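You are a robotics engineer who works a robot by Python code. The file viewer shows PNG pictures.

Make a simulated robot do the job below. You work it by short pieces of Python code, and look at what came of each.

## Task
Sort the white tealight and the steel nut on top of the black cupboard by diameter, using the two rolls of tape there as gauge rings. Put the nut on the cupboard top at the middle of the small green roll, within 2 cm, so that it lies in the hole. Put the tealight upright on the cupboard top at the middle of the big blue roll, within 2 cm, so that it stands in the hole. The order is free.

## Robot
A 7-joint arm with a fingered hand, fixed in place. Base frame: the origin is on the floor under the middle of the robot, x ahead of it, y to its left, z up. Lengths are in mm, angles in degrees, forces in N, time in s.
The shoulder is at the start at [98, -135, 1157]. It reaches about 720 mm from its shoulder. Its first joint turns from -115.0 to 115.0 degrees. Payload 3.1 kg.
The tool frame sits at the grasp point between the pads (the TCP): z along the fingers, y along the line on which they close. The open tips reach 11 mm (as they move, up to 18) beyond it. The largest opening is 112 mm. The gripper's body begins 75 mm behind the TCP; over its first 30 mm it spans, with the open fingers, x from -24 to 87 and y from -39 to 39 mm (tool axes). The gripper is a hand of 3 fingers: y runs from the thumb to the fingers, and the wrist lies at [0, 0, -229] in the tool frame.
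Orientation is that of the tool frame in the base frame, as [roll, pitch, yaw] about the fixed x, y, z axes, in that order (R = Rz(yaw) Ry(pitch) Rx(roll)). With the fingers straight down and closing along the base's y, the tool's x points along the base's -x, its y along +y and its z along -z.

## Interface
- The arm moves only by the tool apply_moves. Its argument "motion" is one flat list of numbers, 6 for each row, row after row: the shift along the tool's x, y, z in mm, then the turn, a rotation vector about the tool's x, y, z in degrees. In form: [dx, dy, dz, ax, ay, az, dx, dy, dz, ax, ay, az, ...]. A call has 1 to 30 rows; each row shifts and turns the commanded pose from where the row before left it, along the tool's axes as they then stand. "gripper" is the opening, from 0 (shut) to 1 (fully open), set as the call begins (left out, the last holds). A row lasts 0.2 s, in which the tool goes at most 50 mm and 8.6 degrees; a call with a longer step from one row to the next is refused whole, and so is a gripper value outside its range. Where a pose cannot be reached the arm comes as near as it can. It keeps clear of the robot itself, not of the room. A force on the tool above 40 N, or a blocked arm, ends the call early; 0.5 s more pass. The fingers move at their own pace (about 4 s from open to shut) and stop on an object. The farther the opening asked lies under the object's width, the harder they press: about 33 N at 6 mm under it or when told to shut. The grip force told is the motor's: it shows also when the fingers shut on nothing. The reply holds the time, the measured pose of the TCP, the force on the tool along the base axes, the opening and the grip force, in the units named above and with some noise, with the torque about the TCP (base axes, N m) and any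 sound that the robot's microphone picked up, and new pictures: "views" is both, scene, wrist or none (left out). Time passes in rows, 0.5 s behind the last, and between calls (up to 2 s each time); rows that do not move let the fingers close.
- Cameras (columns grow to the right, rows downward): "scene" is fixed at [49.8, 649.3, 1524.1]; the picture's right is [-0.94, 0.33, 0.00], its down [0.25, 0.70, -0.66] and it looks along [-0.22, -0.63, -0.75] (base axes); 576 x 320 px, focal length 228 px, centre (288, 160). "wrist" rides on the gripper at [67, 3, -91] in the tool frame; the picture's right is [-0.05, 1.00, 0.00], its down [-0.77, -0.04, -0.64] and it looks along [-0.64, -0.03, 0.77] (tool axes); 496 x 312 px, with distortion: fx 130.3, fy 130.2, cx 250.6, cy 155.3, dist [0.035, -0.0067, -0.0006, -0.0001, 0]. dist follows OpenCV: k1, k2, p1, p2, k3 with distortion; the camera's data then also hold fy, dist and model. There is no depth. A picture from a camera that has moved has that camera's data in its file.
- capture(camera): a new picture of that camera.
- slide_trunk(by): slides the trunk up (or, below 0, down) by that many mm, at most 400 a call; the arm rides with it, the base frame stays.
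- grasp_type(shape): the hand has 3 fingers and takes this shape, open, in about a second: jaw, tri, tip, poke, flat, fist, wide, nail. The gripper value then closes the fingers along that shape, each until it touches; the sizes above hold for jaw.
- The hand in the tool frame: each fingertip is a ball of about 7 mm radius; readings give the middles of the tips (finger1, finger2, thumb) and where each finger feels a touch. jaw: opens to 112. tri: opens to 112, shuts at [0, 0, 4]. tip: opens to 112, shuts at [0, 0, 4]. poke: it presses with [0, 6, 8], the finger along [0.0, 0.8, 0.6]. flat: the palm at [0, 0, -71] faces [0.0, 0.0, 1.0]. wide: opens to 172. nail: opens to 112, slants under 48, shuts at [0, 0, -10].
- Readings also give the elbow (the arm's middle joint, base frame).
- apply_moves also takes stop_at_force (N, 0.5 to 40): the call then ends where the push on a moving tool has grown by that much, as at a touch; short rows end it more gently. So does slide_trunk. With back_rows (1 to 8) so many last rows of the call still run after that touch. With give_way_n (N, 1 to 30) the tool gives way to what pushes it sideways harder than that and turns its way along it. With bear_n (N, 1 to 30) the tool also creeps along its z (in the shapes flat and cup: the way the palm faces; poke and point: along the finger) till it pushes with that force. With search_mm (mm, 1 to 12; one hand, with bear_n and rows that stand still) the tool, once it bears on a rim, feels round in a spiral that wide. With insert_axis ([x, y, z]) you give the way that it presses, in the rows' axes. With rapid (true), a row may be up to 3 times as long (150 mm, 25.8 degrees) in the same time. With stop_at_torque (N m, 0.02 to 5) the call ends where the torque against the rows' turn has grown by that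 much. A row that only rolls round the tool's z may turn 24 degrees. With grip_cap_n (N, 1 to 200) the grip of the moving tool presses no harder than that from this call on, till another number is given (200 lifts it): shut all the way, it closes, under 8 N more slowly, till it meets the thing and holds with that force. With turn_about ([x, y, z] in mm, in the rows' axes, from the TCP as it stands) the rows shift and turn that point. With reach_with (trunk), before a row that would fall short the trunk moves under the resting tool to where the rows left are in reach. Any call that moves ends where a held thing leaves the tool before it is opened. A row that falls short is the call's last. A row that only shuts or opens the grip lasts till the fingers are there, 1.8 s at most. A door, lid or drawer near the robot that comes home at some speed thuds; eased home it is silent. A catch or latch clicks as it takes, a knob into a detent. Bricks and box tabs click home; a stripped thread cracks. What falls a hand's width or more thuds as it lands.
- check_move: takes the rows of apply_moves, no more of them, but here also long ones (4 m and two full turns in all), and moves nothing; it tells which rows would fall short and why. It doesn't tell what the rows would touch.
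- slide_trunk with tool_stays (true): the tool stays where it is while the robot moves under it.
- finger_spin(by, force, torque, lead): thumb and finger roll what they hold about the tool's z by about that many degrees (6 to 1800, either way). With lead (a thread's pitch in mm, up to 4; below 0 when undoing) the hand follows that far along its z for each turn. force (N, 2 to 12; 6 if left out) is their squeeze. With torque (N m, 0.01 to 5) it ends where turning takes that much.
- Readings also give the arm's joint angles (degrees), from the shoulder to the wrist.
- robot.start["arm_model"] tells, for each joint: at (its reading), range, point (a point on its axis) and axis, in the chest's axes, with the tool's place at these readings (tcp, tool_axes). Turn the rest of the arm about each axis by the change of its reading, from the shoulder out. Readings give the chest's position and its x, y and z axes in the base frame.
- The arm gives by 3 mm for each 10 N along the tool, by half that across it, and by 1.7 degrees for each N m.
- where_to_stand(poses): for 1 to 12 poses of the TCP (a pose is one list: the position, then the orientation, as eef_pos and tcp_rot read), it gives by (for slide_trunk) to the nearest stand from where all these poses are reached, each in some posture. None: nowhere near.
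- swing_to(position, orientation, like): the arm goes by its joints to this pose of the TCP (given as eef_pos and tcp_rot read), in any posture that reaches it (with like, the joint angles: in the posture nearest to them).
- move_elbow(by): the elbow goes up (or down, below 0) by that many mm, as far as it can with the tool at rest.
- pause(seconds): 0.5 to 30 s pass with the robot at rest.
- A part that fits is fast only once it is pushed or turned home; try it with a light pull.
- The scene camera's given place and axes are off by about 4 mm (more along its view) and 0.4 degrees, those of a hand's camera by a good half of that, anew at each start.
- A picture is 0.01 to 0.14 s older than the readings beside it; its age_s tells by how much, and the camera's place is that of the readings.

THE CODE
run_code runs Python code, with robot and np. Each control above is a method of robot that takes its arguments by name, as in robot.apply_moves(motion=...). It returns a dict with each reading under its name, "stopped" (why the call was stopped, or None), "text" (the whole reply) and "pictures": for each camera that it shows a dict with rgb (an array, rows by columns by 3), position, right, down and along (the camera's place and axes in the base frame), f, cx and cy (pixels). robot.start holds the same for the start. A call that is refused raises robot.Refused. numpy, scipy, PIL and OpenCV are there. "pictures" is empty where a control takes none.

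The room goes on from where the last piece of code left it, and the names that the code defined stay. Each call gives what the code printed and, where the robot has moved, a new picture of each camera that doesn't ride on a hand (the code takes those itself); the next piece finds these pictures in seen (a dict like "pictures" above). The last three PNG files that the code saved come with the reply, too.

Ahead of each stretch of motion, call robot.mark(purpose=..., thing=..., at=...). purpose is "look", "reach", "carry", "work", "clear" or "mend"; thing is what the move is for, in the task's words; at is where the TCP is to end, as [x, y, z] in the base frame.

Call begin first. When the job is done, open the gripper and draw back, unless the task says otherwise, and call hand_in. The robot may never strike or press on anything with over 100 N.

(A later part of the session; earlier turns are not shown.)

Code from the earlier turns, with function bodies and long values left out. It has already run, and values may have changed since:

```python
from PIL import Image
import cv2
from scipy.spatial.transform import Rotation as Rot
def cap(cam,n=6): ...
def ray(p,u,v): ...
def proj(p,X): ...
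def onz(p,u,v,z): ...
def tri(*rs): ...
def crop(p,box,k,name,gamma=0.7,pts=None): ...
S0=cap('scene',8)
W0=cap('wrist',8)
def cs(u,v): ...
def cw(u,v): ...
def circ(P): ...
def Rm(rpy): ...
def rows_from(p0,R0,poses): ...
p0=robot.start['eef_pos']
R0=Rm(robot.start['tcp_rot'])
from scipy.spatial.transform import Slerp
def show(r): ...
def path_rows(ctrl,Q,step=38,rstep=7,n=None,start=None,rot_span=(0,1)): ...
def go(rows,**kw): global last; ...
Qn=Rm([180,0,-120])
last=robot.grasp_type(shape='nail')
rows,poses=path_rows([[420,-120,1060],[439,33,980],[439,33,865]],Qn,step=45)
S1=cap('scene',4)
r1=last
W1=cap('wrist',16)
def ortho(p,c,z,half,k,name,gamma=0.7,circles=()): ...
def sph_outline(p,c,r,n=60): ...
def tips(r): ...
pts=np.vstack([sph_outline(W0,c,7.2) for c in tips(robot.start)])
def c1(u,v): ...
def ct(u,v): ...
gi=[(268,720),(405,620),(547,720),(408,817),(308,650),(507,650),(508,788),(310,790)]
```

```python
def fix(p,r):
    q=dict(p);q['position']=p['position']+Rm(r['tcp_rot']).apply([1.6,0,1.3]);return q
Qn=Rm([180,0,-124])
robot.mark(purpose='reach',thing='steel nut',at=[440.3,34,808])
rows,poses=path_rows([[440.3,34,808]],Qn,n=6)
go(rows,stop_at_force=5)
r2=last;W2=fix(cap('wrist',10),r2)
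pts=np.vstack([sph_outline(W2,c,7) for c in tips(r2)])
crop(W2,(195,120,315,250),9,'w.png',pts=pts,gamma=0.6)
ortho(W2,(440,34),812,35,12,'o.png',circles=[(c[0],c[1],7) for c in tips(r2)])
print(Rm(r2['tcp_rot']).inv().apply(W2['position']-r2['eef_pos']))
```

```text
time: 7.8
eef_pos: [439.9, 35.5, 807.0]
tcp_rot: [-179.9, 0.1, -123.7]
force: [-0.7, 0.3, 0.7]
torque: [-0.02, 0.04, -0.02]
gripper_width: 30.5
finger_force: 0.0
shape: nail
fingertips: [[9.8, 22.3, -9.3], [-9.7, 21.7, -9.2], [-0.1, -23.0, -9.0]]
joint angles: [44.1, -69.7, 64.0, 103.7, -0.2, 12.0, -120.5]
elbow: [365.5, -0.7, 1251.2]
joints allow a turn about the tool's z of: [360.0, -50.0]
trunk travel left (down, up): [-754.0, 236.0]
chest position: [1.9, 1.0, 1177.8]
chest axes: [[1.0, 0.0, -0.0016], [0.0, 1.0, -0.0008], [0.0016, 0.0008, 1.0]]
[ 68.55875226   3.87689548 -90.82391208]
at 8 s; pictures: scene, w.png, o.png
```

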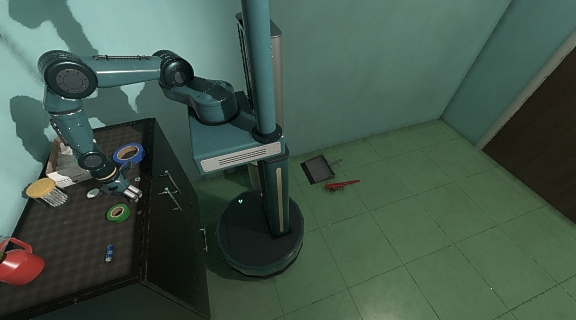

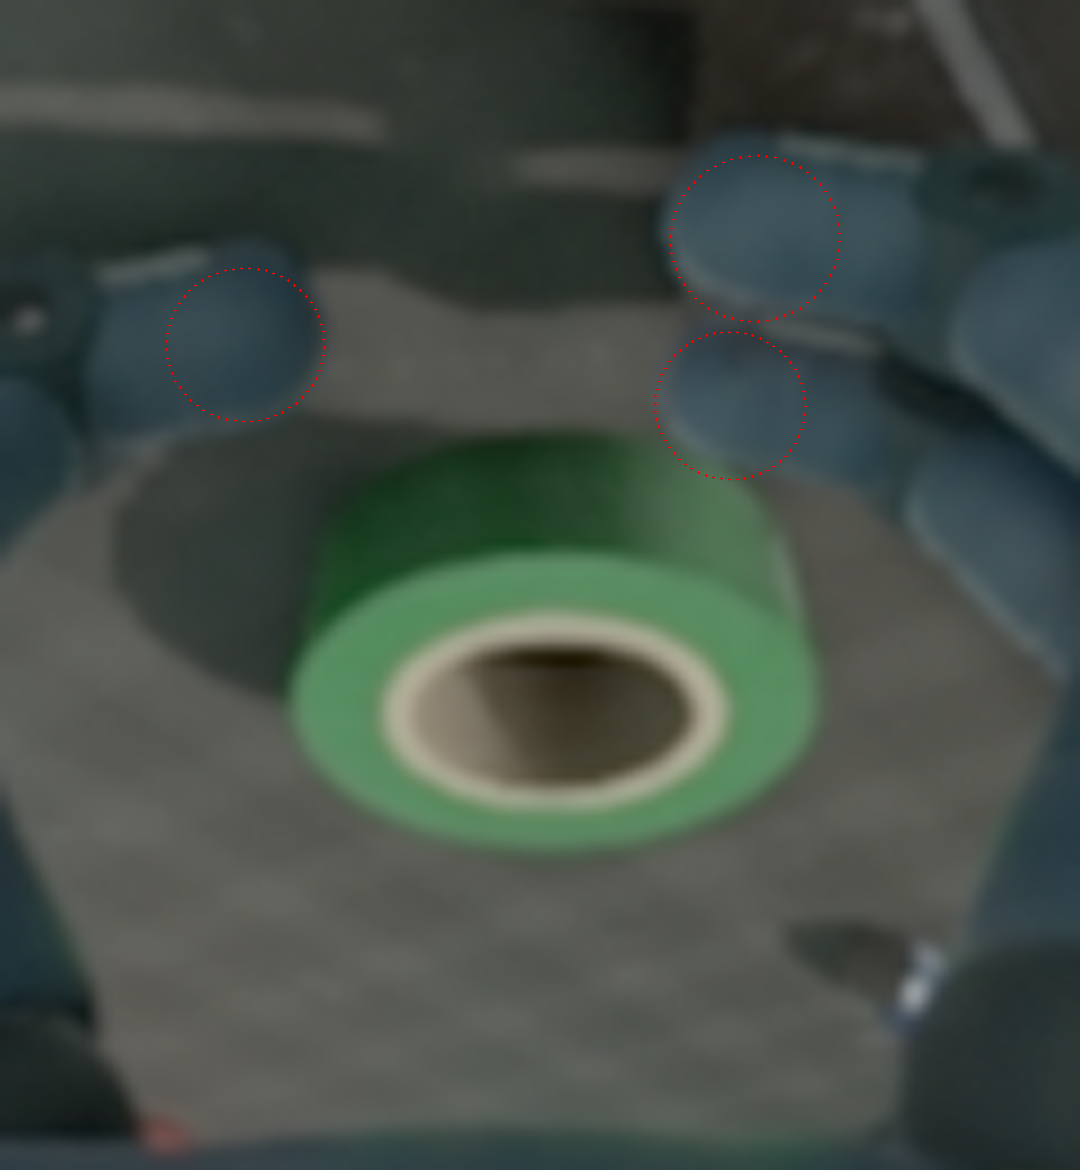

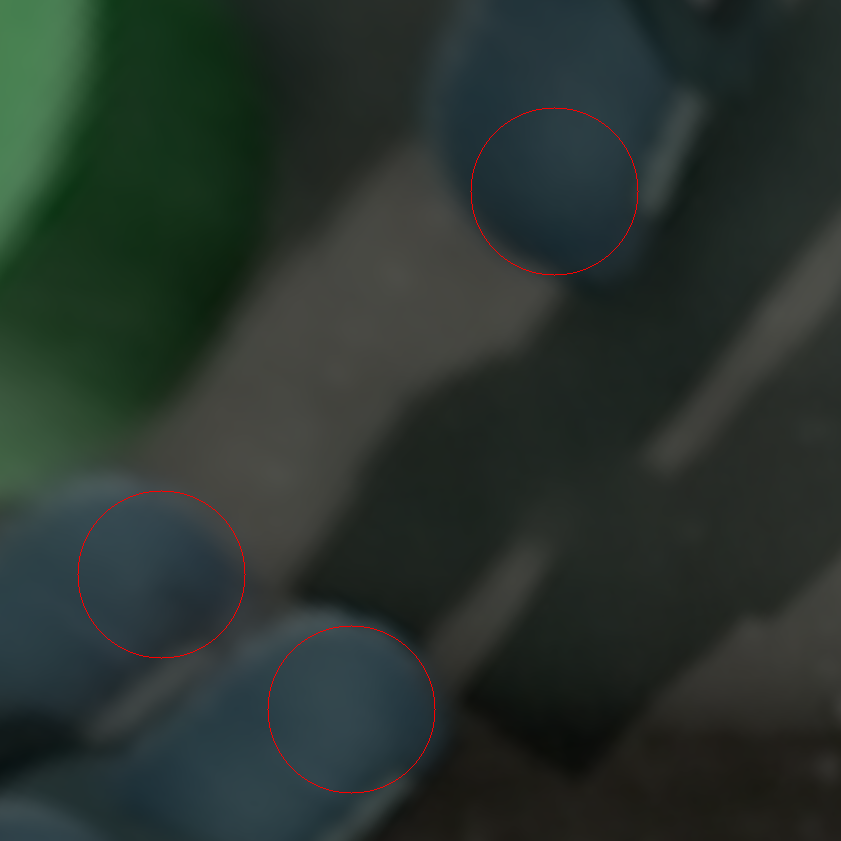

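```python
S2=cap('scene',6)
crop(W2,(0,0,496,312),3,'w.png')
crop(S2,(70,130,190,260),8,'s.png')
```

```text
at 8 s; pictures: w.png, s.png
```

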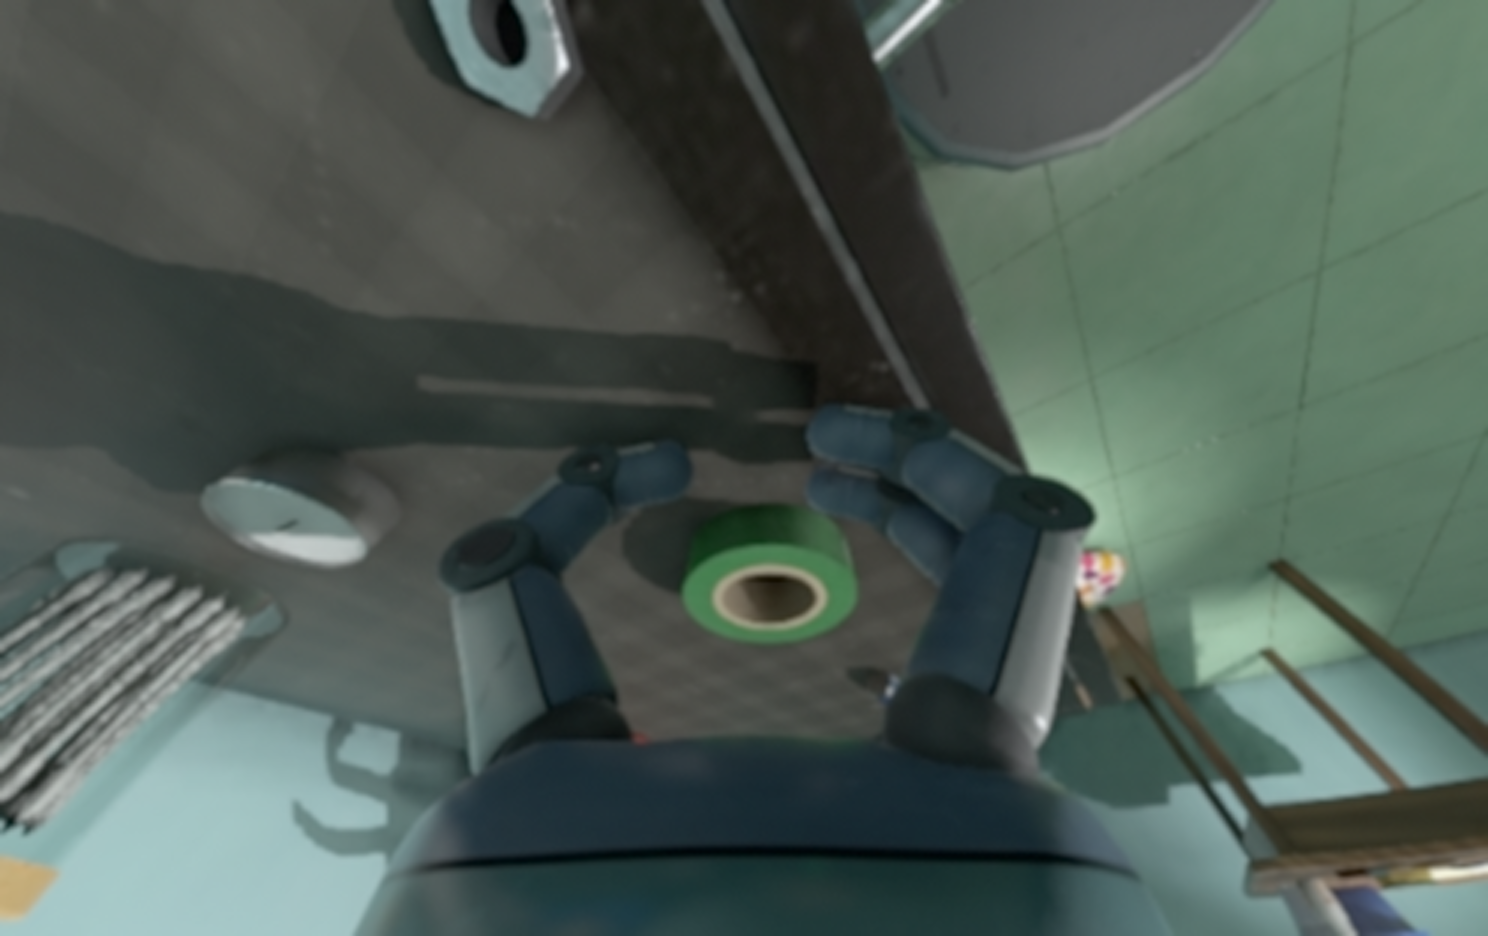

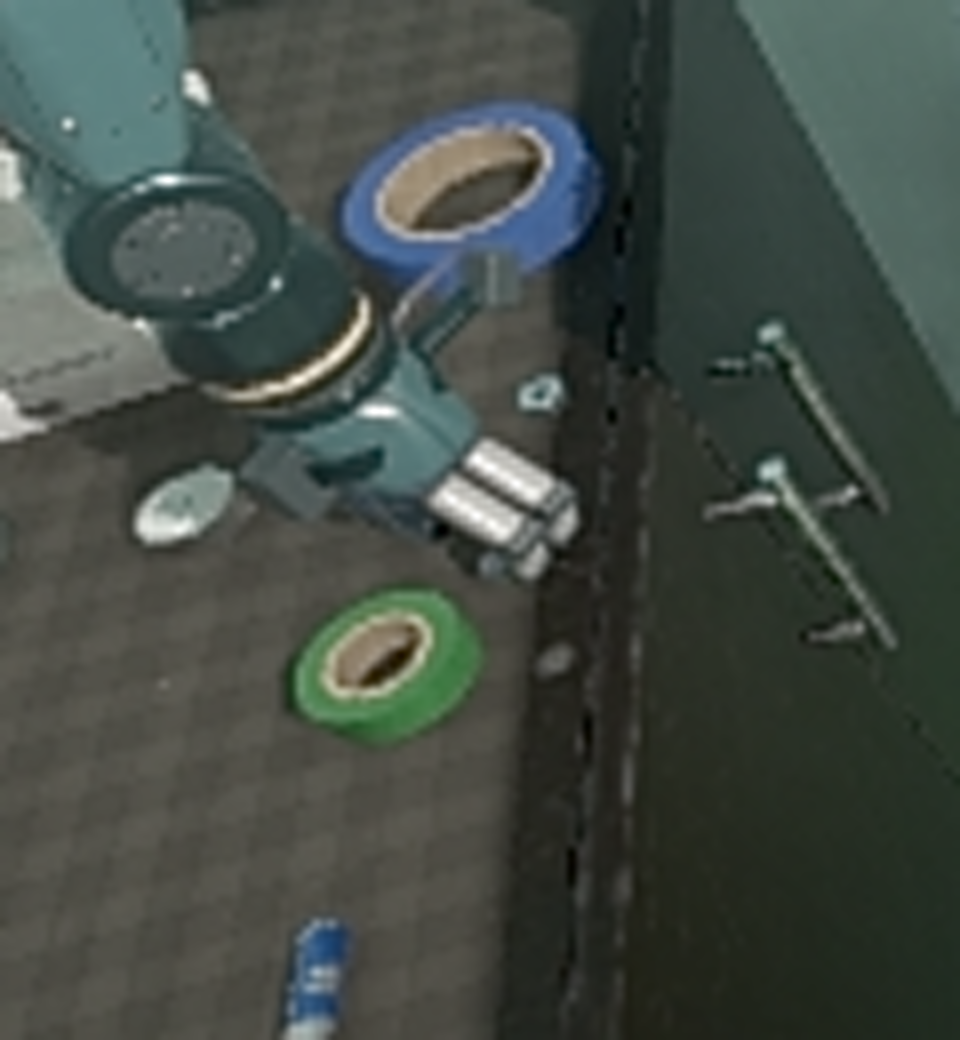

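```python
W2=cap('wrist',10)
a=ray(S2,70+541/8-.44,130+393/8-.44); b=ray(W2,497/3-.33,20/3-.33)
print(tri(a,b),onz(W2,497/3-.33,20/3-.33,812),onz(S2,70+541/8-.44,130+393/8-.44,812))
c=onz(W2,497/3-.33,20/3-.33,812).round()
ortho(W2,c[:2],812,25,16,'o.png');print(c)
def c2(u,v):return (195+(u+.5)/9-.5,120+(v+.5)/9-.5)
for z in [818,820,823,826]:
    print(z,circ([onz(W2,*c2(*q),z) for q in [(382,712),(556,610),(730,714),(556,812)]]),circ([onz(W1,*c1(*q),z) for q in [(234,720),(408,587),(586,720),(410,848)]]))
print(W2['position'])
```

```text
(array([421.41024292, -49.40436857, 814.40062668]), [0.1, 0.1]) [421.8962147  -50.34686241 812.        ] [422.80881135 -51.7232084  812.        ]
[422. -50. 812.]
818 (array([471.9,  90.9]), np.float64(43.6), array([-0.4,  0.4, -0.4,  0.3])) (array([473.1,  92. ]), np.float64(43.7), array([-0.2,  0.2, -0.2,  0.2]))
820 (array([470.1,  88.2]), np.float64(42.5), array([-0.4,  0.4, -0.4,  0.3])) (array([472.1,  90.3]), np.float64(43.0), array([-0.2,  0.2, -0.2,  0.2]))
823 (array([467.4,  84.2]), np.float64(40.9), array([-0.3,  0.4, -0.3,  0.3])) (array([470.7,  87.9]), np.float64(42.1), array([-0.2,  0.2, -0.2,  0.2]))
826 (array([464.7,  80.1]), np.float64(39.3), array([-0.3,  0.3, -0.3,  0.3])) (array([469.2,  85.5]), np.float64(41.2), array([-0.2,  0.2, -0.2,  0.2]))
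[399.3 -18.1 899. ]
at 8 s; pictures: o.png
```

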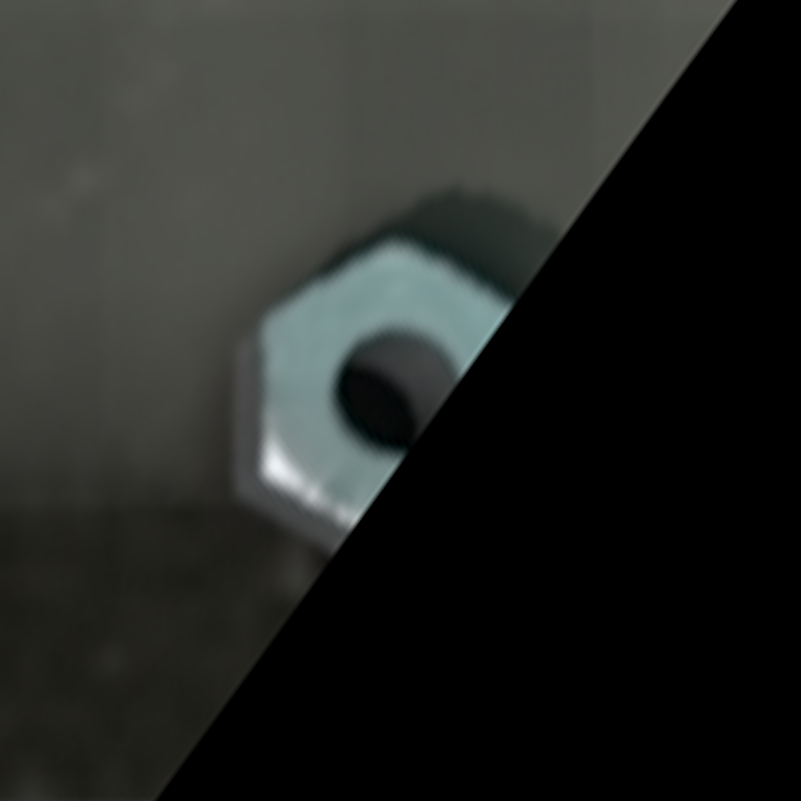

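```python
Qn=Rm([180,0,-120])
robot.mark(purpose='reach',thing='steel nut',at=[423,-50.5,807])
st=(np.array([439.0,35.8,807.5]),Rm([180,0,-123.9]))
rows,poses=path_rows([[437,25,845],[423,-50.5,855],[423,-50.5,807]],Qn,n=9,start=st)
print([p.round() for p,_ in poses])
go(rows)
r3=last;W3=cap('wrist',10)
pts=np.vstack([sph_outline(W3,c,7) for c in tips(r3)])
crop(W3,(195,110,315,200),10,'w.png',pts=pts,gamma=0.6)
ortho(W3,(423,-50),810,35,12,'o.png',circles=[(c[0],c[1],7) for c in tips(r3)])
print(W3['position'],Rm(r3['tcp_rot']).inv().apply(W3['position']-r3['eef_pos']))
```

```text
[array([439.,  34., 811.]), array([438.,  28., 821.]), array([435.,  15., 832.]), array([432.,  -2., 838.]), array([429., -19., 839.]), array([426., -35., 835.]), array([424., -47., 822.]), array([423., -50., 811.]), array([423., -50., 807.])]
time: 10.0
eef_pos: [423.3, -52.3, 805.3]
tcp_rot: [179.9, 0.2, -120.2]
force: [0.7, 0.2, 0.2]
torque: [0.01, -0.01, -0.02]
gripper_width: 30.5
finger_force: 0.1
shape: nail
fingertips: [[9.8, 22.3, -9.3], [-9.7, 21.7, -9.2], [-0.1, -23.0, -9.0]]
joint angles: [54.8, -67.1, 62.7, 109.3, 1.8, 7.8, -139.2]
elbow: [360.1, -62.8, 1256.1]
joints allow a turn about the tool's z of: [360.0, -30.0]
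trunk travel left (down, up): [-754.0, 236.0]
chest position: [1.7, 0.4, 1177.8]
chest axes: [[1.0, 0.0, -0.0015], [0.0, 1.0, -0.0002], [0.0015, 0.0002, 1.0]]
[ 387.8 -107.5  898.2] [ 65.24049621   3.07758944 -93.12306963]
at 10 s; pictures: scene, w.png, o.png
```

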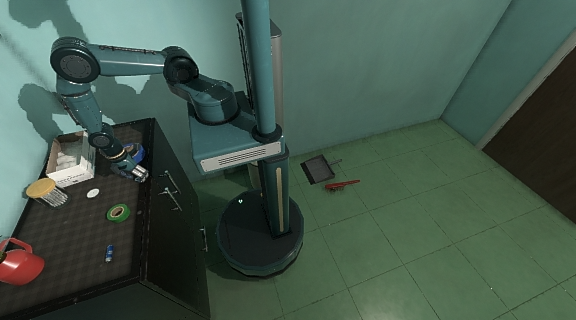

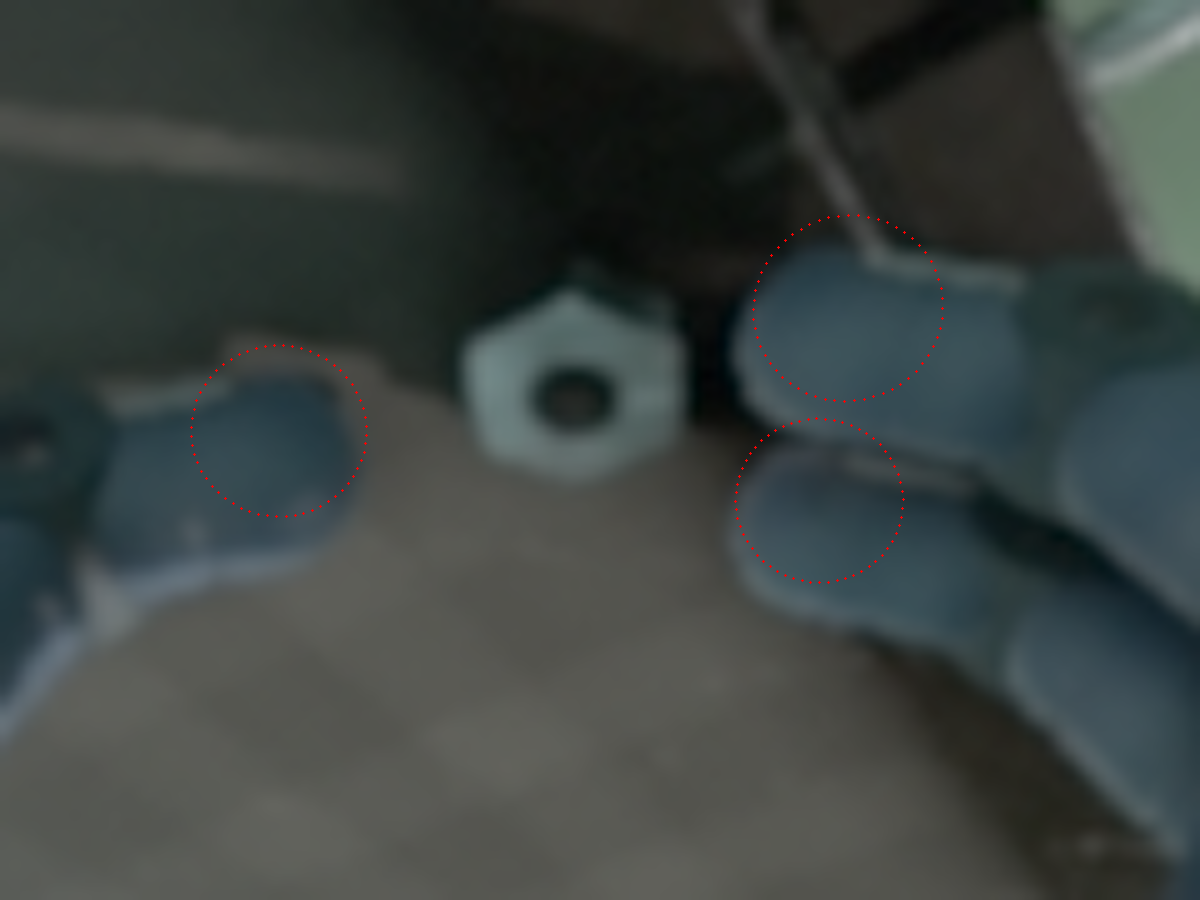

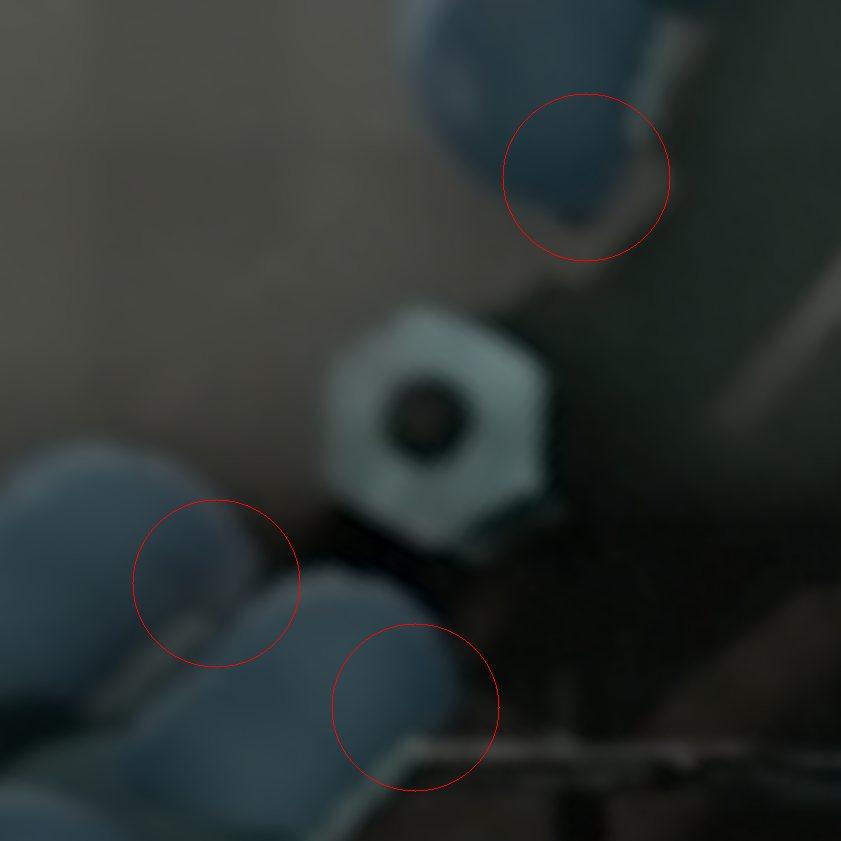

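```python
CAM=np.array([67,3.3,-91.])
def camR(p): return np.stack([p['right'],p['down'],p['along']],1)
Rc=Rot.concatenate([Rm(r['tcp_rot']).inv()*Rot.from_matrix(camR(p)) for r,p in [(robot.start,W0),(r1,W1),(r2,W2),(r3,W3)]]).mean()
def pose(p):
    R=Rot.from_matrix(camR(p))*Rc.inv();return p['position']-R.apply(CAM),R
def tips2(p,r):
    t,R=pose(p);return t+R.apply(np.array(r['fingertips']))
robot.mark(purpose='reach',thing='steel nut',at=[422.8,-50.8,800])
go([0.4,1.4,3]+[0]*3+[0]*18,bear_n=3)
go([0]*12,gripper=0,grip_cap_n=5,bear_n=3)
r4=last;W4=cap('wrist',8)
print(pose(W4)[0],pose(W4)[1].as_euler('xyz',degrees=True))
pts=np.vstack([sph_outline(W4,c,7) for c in tips2(W4,r4)])
crop(W4,(195,110,315,200),10,'w.png',pts=pts,gamma=0.6)
```

```text
time: 11.2
eef_pos: [423.7, -50.3, 800.3]
tcp_rot: [179.9, 0.2, -120.3]
force: [0.2, 1.3, 0.3]
mean force: [-0.25, -0.39, -0.04]
torque: [0.04, -0.01, -0.04]
gripper_width: 30.5
finger_force: 0.1
shape: nail
fingertips: [[9.8, 22.3, -9.3], [-9.7, 21.7, -9.2], [-0.1, -23.0, -9.0]]
joint angles: [54.6, -67.1, 64.2, 108.8, 2.0, 6.9, -139.2]
elbow: [361.5, -63.0, 1251.6]
joints allow a turn about the tool's z of: [360.0, -190.0]
trunk travel left (down, up): [-754.0, 236.0]
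chest position: [1.6, 0.3, 1177.8]
chest axes: [[1.0, 0.0, -0.0014], [0.0, 1.0, -0.0002], [0.0014, 0.0002, 1.0]]
time: 13.6
eef_pos: [424.4, -51.5, 798.9]
tcp_rot: [179.9, 0.3, -120.3]
force: [1.0, 0.0, 2.1]
mean force: [0.34, -1.05, 2.15]
torque: [0.03, 0.0, 0.0]
gripper_width: 8.8
finger_force: 4.8
shape: nail
fingertips: [[9.5, 9.0, -10.1], [-10.2, 10.0, -9.6], [-0.2, -13.8, -10.7]]
touch: [[5.6, 5.9, -5.4], [-5.7, 5.3, -5.2], [-0.4, -9.2, -9.0]]
joint angles: [54.5, -67.0, 64.4, 108.5, 2.1, 6.9, -139.3]
elbow: [363.5, -66.5, 1251.7]
joints allow a turn about the tool's z of: [360.0, -190.0]
trunk travel left (down, up): [-754.0, 236.0]
chest position: [1.4, 0.3, 1177.8]
chest axes: [[1.0, 0.0, -0.0012], [0.0, 1.0, -0.0001], [0.0012, 0.0001, 1.0]]
[424.0167386  -50.03621493 800.04410067] [ 179.88423379    0.21374735 -120.1501027 ]
at 14 s; pictures: scene, w.png
```

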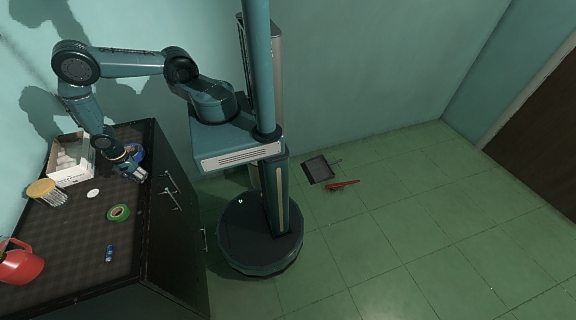

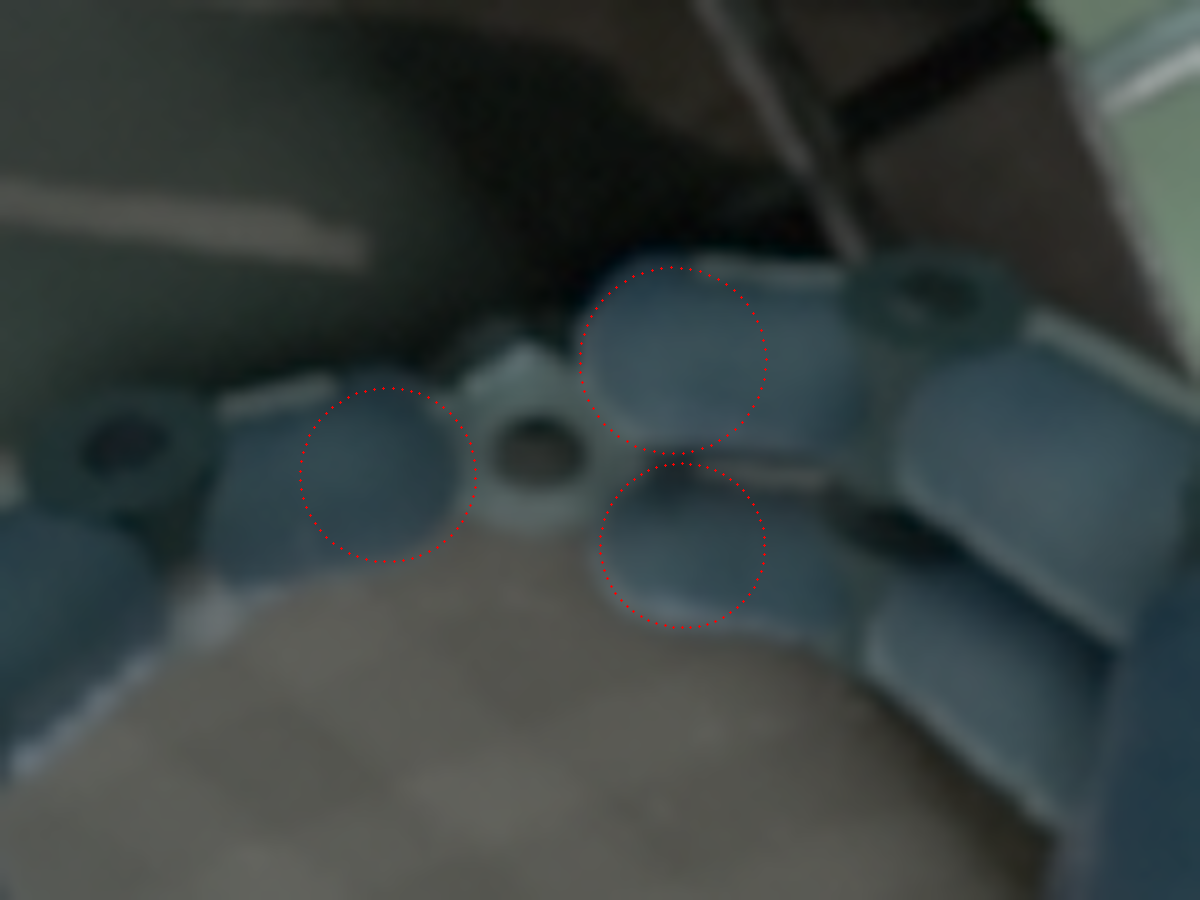

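```python
def gfit(p,c,z,rad=18.6):
    # fit bright core ring of a roll: returns centre, diameter
    from scipy.ndimage import map_coordinates
    c=np.array(c,float)
    for it in range(3):
        P=[]
        for a in np.linspace(0,2*np.pi,48,endpoint=False):
            rr=np.linspace(rad-6,rad+6,61);X=np.c_[c[0]+rr*np.cos(a),c[1]+rr*np.sin(a),np.full(61,z)]
            uv=proj(p,X);v=map_coordinates(p['rgb'][:,:,0],[uv[:,1],uv[:,0]],order=3)
            g=np.gradient(v);i=np.argmin(g)
            if -g[i]>1.2 and 2<i<58:P.append(X[i])
        P=np.array(P);cc,d,res=circ(P);cc,d,res=circ(P[np.abs(res)<max(0.5,2*res.std())]);c=cc;rad=d/2
    return c,d,len(P),res.std().round(2)
for z in [816,818,820,822]:
    print(z,[gfit(p,c0,z,21) for p,c0 in [(W1,onz(W1,*proj(W1,[472,90,820])[0],z)[:2]),(W2,onz(W2,*proj(W2,[470,88,820])[0],z)[:2]),(W3,onz(W3,*proj(W3,[471,89,819])[0],z)[:2]),(W4,onz(W4,*proj(W4,[471,89,819])[0],z)[:2])]])
def c3(u,v):return (195+(u+.5)/10-.5,110+(v+.5)/10-.5)
print(tri(ray(W2,*proj(W2,[422.6,-49.8,812])[0]),ray(W3,*c3(574,398))))
t,R=pose(W4)
for z in [805,807,809,811]:
    print(z,R.inv().apply(onz(W4,*c3(538,453),z)-t),onz(W4,*c3(538,453),z),onz(W3,*c3(574,398),z))
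crop(W4,(0,0,496,312),3,'w.png')
crop(W4,(225,130,280,180),20,'w2.png',gamma=0.5)
```

```text
816 [(array([474.2,  93.4]), np.float64(43.5), 48, np.float64(0.16)), (array([473.9,  93.5]), np.float64(43.6), 48, np.float64(0.2)), (array([475.1,  99.7]), np.float64(45.7), 42, np.float64(0.78)), (array([475.4,  99.9]), np.float64(45.8), 40, np.float64(0.64))]
818 [(array([473.2,  91.8]), np.float64(42.9), 48, np.float64(0.17)), (array([472.1,  90.8]), np.float64(42.6), 48, np.float64(0.2)), (array([473. ,  94.7]), np.float64(44.7), 43, np.float64(0.8)), (array([473. ,  94.4]), np.float64(44.6), 40, np.float64(0.61))]
820 [(array([472.2,  90.1]), np.float64(42.3), 48, np.float64(0.17)), (array([470.3,  88.1]), np.float64(41.5), 48, np.float64(0.21)), (array([470.8,  89.6]), np.float64(43.5), 43, np.float64(0.74)), (array([470.7,  88.8]), np.float64(43.4), 41, np.float64(0.61))]
822 [(array([471.3,  88.5]), np.float64(41.6), 48, np.float64(0.16)), (array([468.5,  85.4]), np.float64(40.5), 48, np.float64(0.2)), (array([468.7,  84.6]), np.float64(42.4), 43, np.float64(0.68)), (array([468.4,  83.3]), np.float64(42.3), 41, np.float64(0.62))]
(array([423.0747858 , -50.58725059, 809.75350504]), [0.1, 0.1])
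805 [-3.24339404 -1.97991128 -4.94784448] [427.35720907 -48.24704264 805.        ] [424.83426883 -47.53745787 805.        ]
807 [-1.60601889 -1.85683643 -6.95372223] [426.4281366  -49.60958244 807.        ] [424.03954203 -48.8242077  807.        ]
809 [ 0.03135626 -1.73376157 -8.95959999] [425.49906413 -50.97212224 809.        ] [423.24481523 -50.11095753 809.        ]
811 [  1.66873141  -1.61068672 -10.96547774] [424.56999166 -52.33466204 811.        ] [422.45008843 -51.39770736 811.        ]
at 14 s; pictures: w.png, w2.png
```

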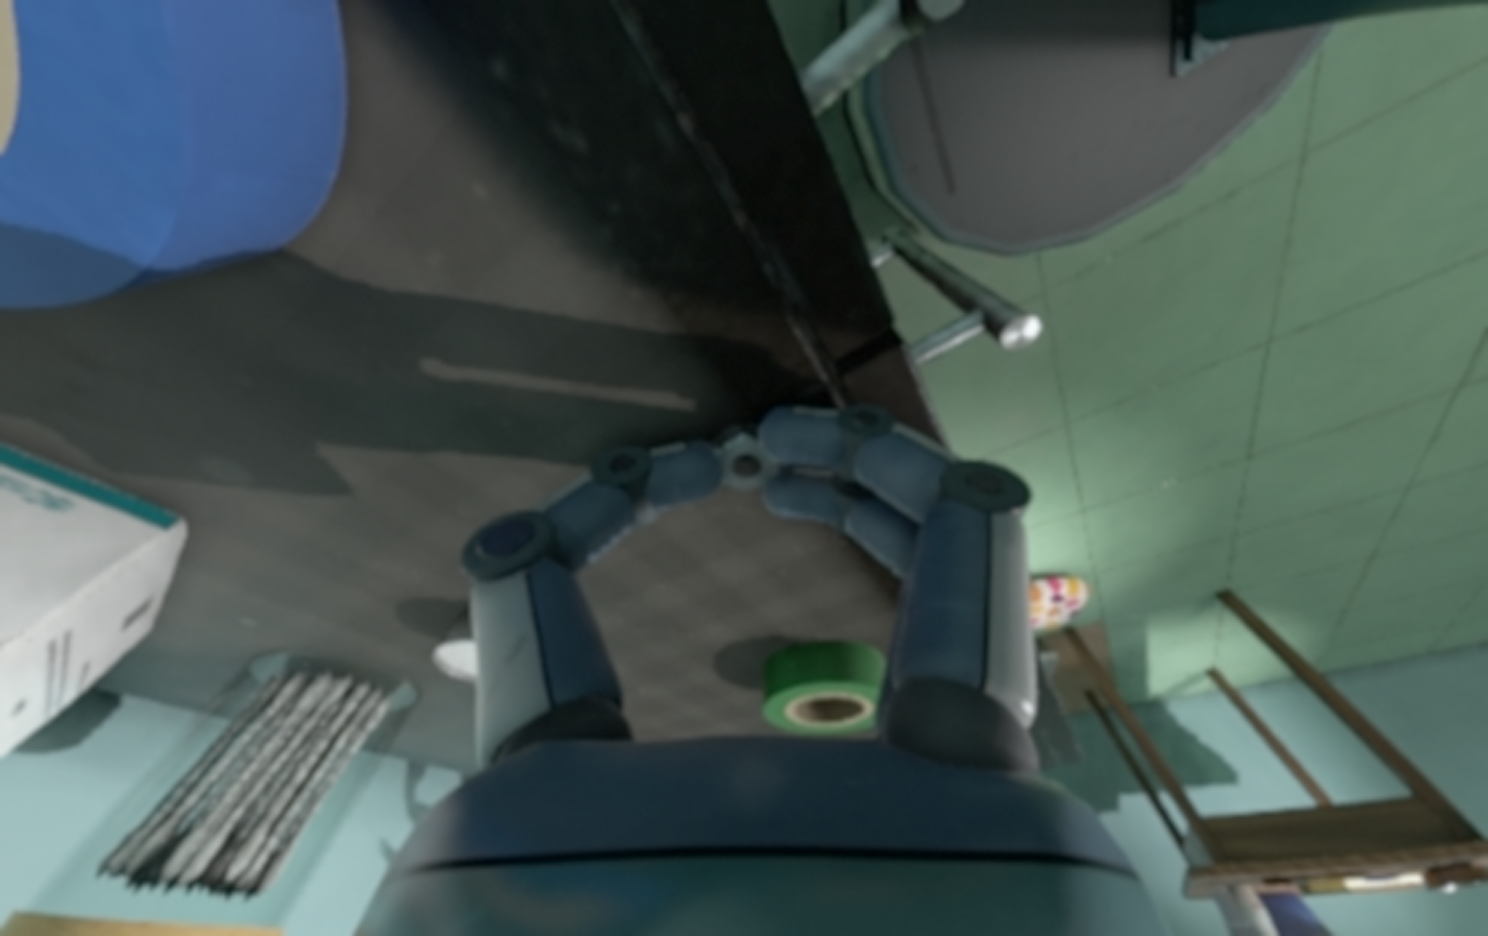

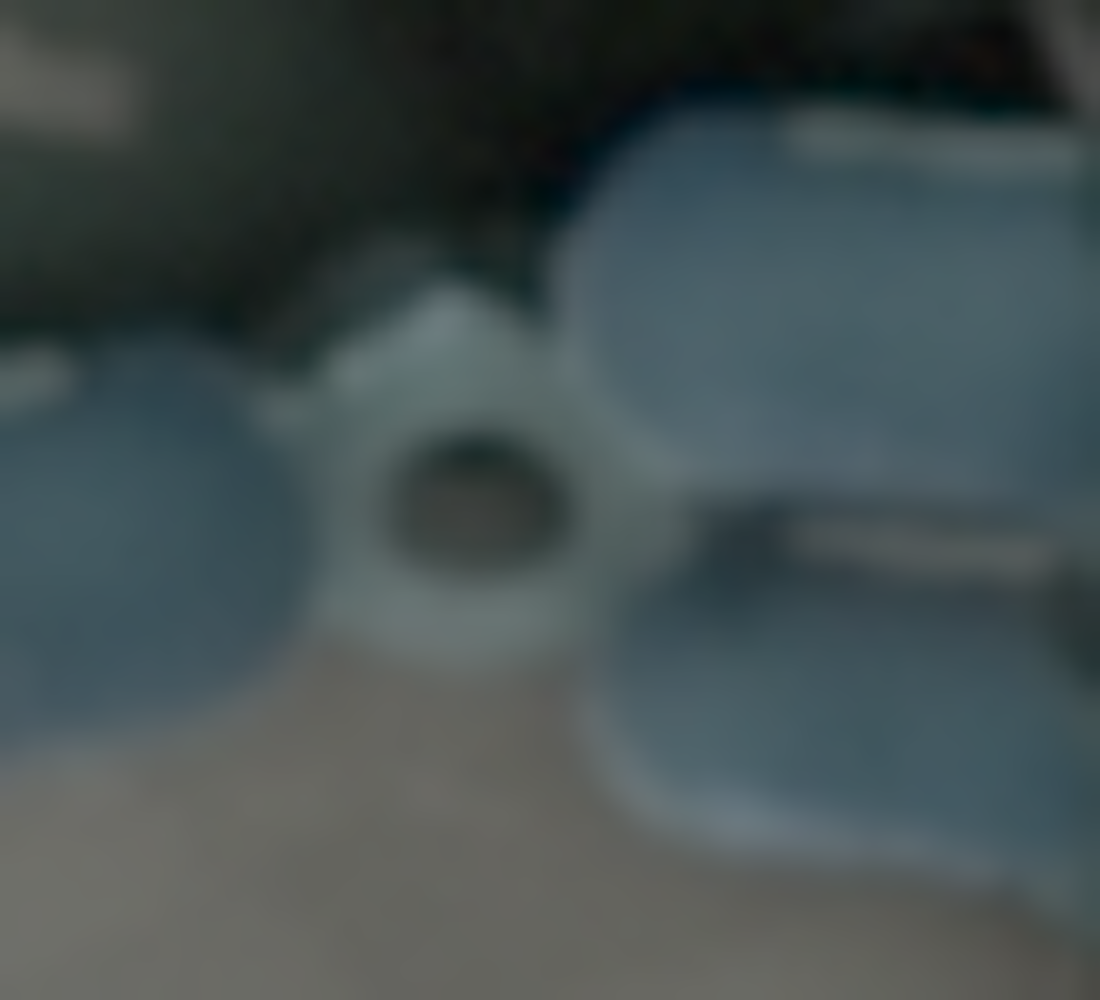

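```python
robot.mark(purpose='carry',thing='steel nut',at=[424,-50,824])
go([0,0,-8,0,0,0]*3)
r5=last;W5=cap('wrist',8)
print(pose(W5)[0],pose(W5)[1].as_euler('xyz',degrees=True))
crop(W5,(225,130,280,180),20,'w2.png',gamma=0.5)
crop(W5,(0,0,496,312),3,'w.png')
```

```text
time: 14.7
eef_pos: [423.2, -51.3, 822.1]
tcp_rot: [179.9, 0.3, -120.3]
force: [-0.4, 0.6, 0.3]
torque: [0.03, 0.0, -0.01]
gripper_width: 8.6
finger_force: 4.2
shape: nail
fingertips: [[10.1, 8.4, -9.6], [-9.8, 10.1, -9.2], [-0.2, -13.8, -10.7]]
touch: [[6.1, 6.1, -5.2], [-5.5, 5.6, -5.0], [-0.1, -9.1, -9.3]]
joint angles: [55.1, -67.5, 59.0, 111.8, 1.5, 8.9, -138.8]
elbow: [354.2, -66.8, 1268.2]
joints allow a turn about the tool's z of: [360.0, -30.0]
trunk travel left (down, up): [-755.0, 235.0]
chest position: [1.7, 0.4, 1177.8]
chest axes: [[1.0, 0.0, -0.0014], [0.0, 1.0, -0.0002], [0.0014, 0.0002, 1.0]]
[423.68843286 -51.54647671 823.7290886 ] [ 179.87187115    0.2865677  -120.18115618]
at 15 s; pictures: scene, w2.png, w.png
```

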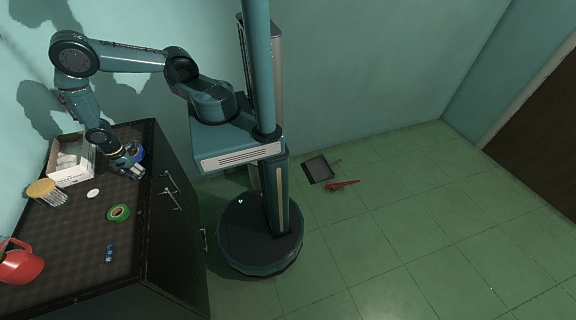

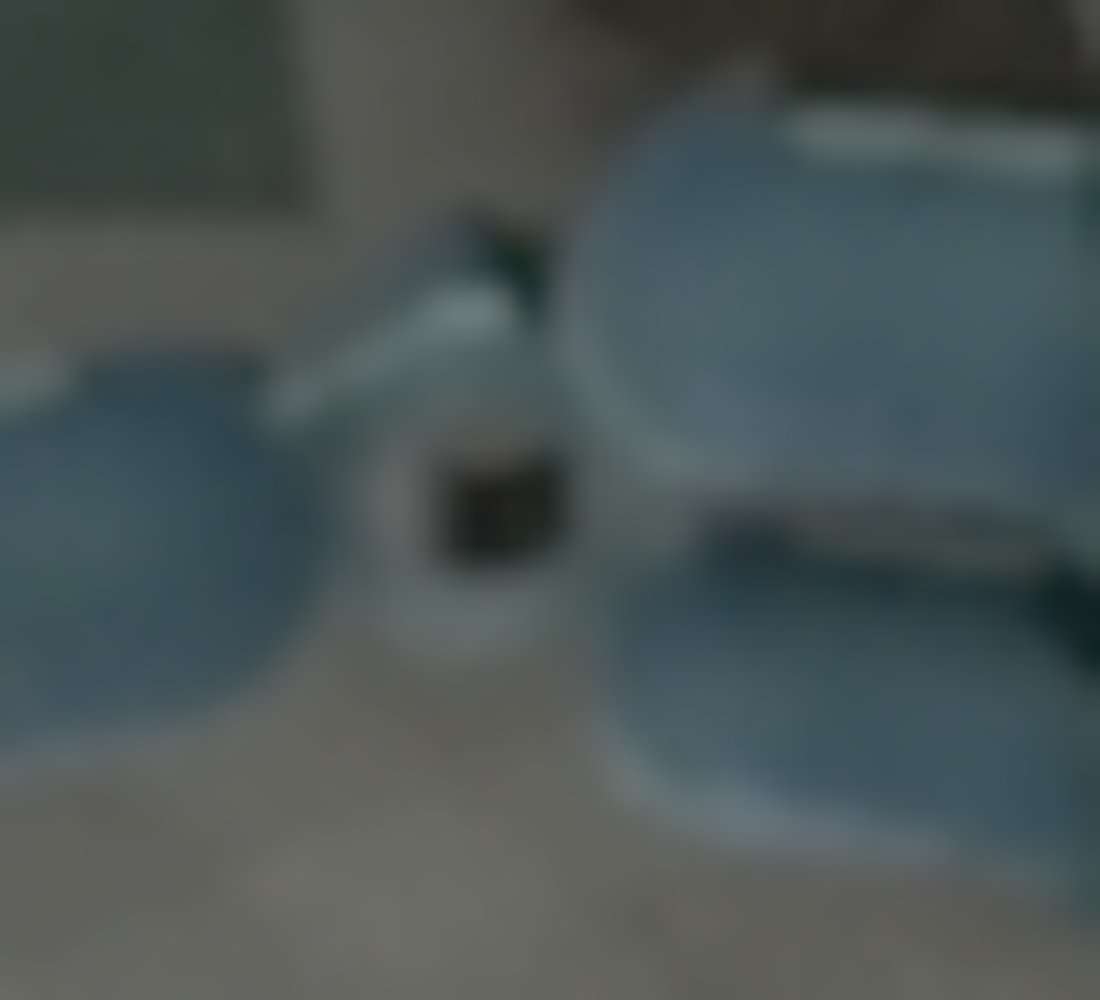

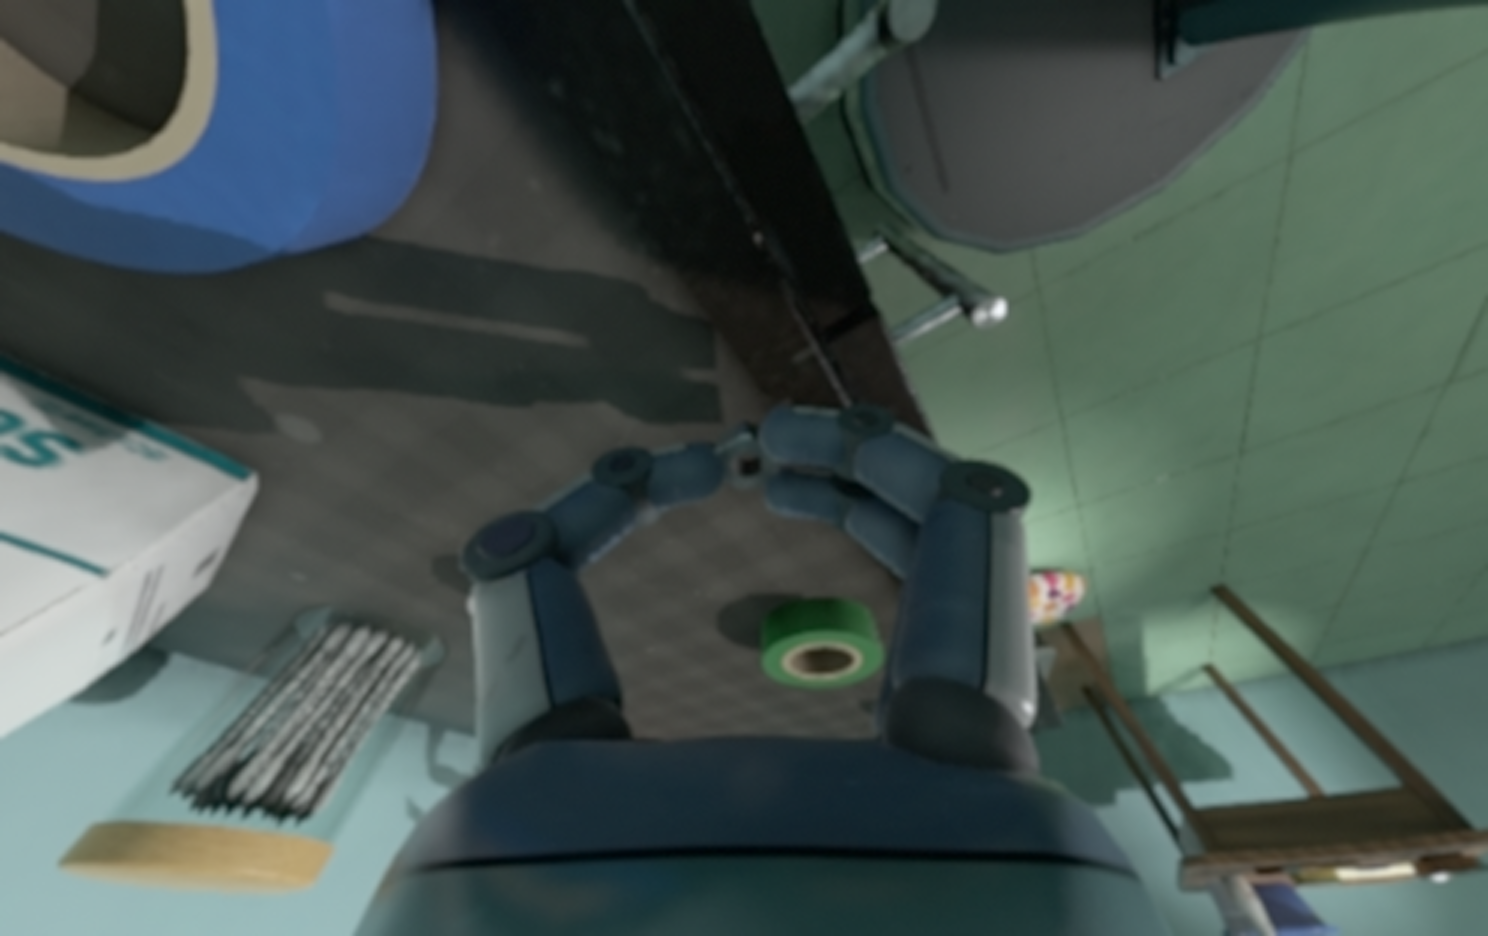

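```python
robot.mark(purpose='carry',thing='steel nut',at=[469.8,90.4,827])
rows,poses=path_rows([[430,-30,840],[469.8,90.4,848],[469.8,90.4,827]],Qn,n=10,start=pose(W5))
go(rows)
r6=last;W6=cap('wrist',8)
print(pose(W6)[0],pose(W6)[1].as_euler('xyz',degrees=True))
def ring(c,r,z,n=80):
    a=np.linspace(0,2*np.pi,n,endpoint=False);return np.c_[c[0]+r*np.cos(a),c[1]+r*np.sin(a),np.full(n,z)]
crop(W6,(195,110,315,200),10,'w.png',pts=proj(W6,np.vstack([ring((471.3,89.5),21.2,819.6),ring((471.3,89.5),16.6,819.6),ring((471.3,89.5),32,819.6)])),gamma=0.6)
ortho(W6,(471.3,89.5),819.6,40,10,'o.png',circles=[(471.3,89.5,21.2),(471.3,89.5,32)])
```

```text
time: 17.0
eef_pos: [469.8, 93.1, 824.9]
tcp_rot: [-179.8, 0.0, -119.9]
force: [-0.1, -0.2, -0.3]
torque: [-0.01, -0.03, 0.02]
gripper_width: 8.5
finger_force: 4.9
shape: nail
fingertips: [[10.1, 8.4, -9.6], [-10.6, 9.1, -9.2], [-0.2, -13.8, -10.7]]
touch: [[5.4, 5.7, -4.8], [-5.6, 5.0, -5.3], [0.0, -8.8, -8.3]]
joint angles: [33.6, -63.7, 62.8, 96.6, -0.4, 20.5, -119.5]
elbow: [373.4, 33.8, 1259.5]
joints allow a turn about the tool's z of: [300.0, -50.0]
trunk travel left (down, up): [-755.0, 235.0]
chest position: [2.1, 1.3, 1177.8]
chest axes: [[1.0, 0.0, -0.0018], [0.0, 1.0, -0.0011], [0.0018, 0.0011, 1.0]]
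[470.9772758   93.42849305 827.83985432] [-1.79868728e+02 -5.81441799e-02 -1.19781065e+02]
at 17 s; pictures: scene, w.png, o.png
```

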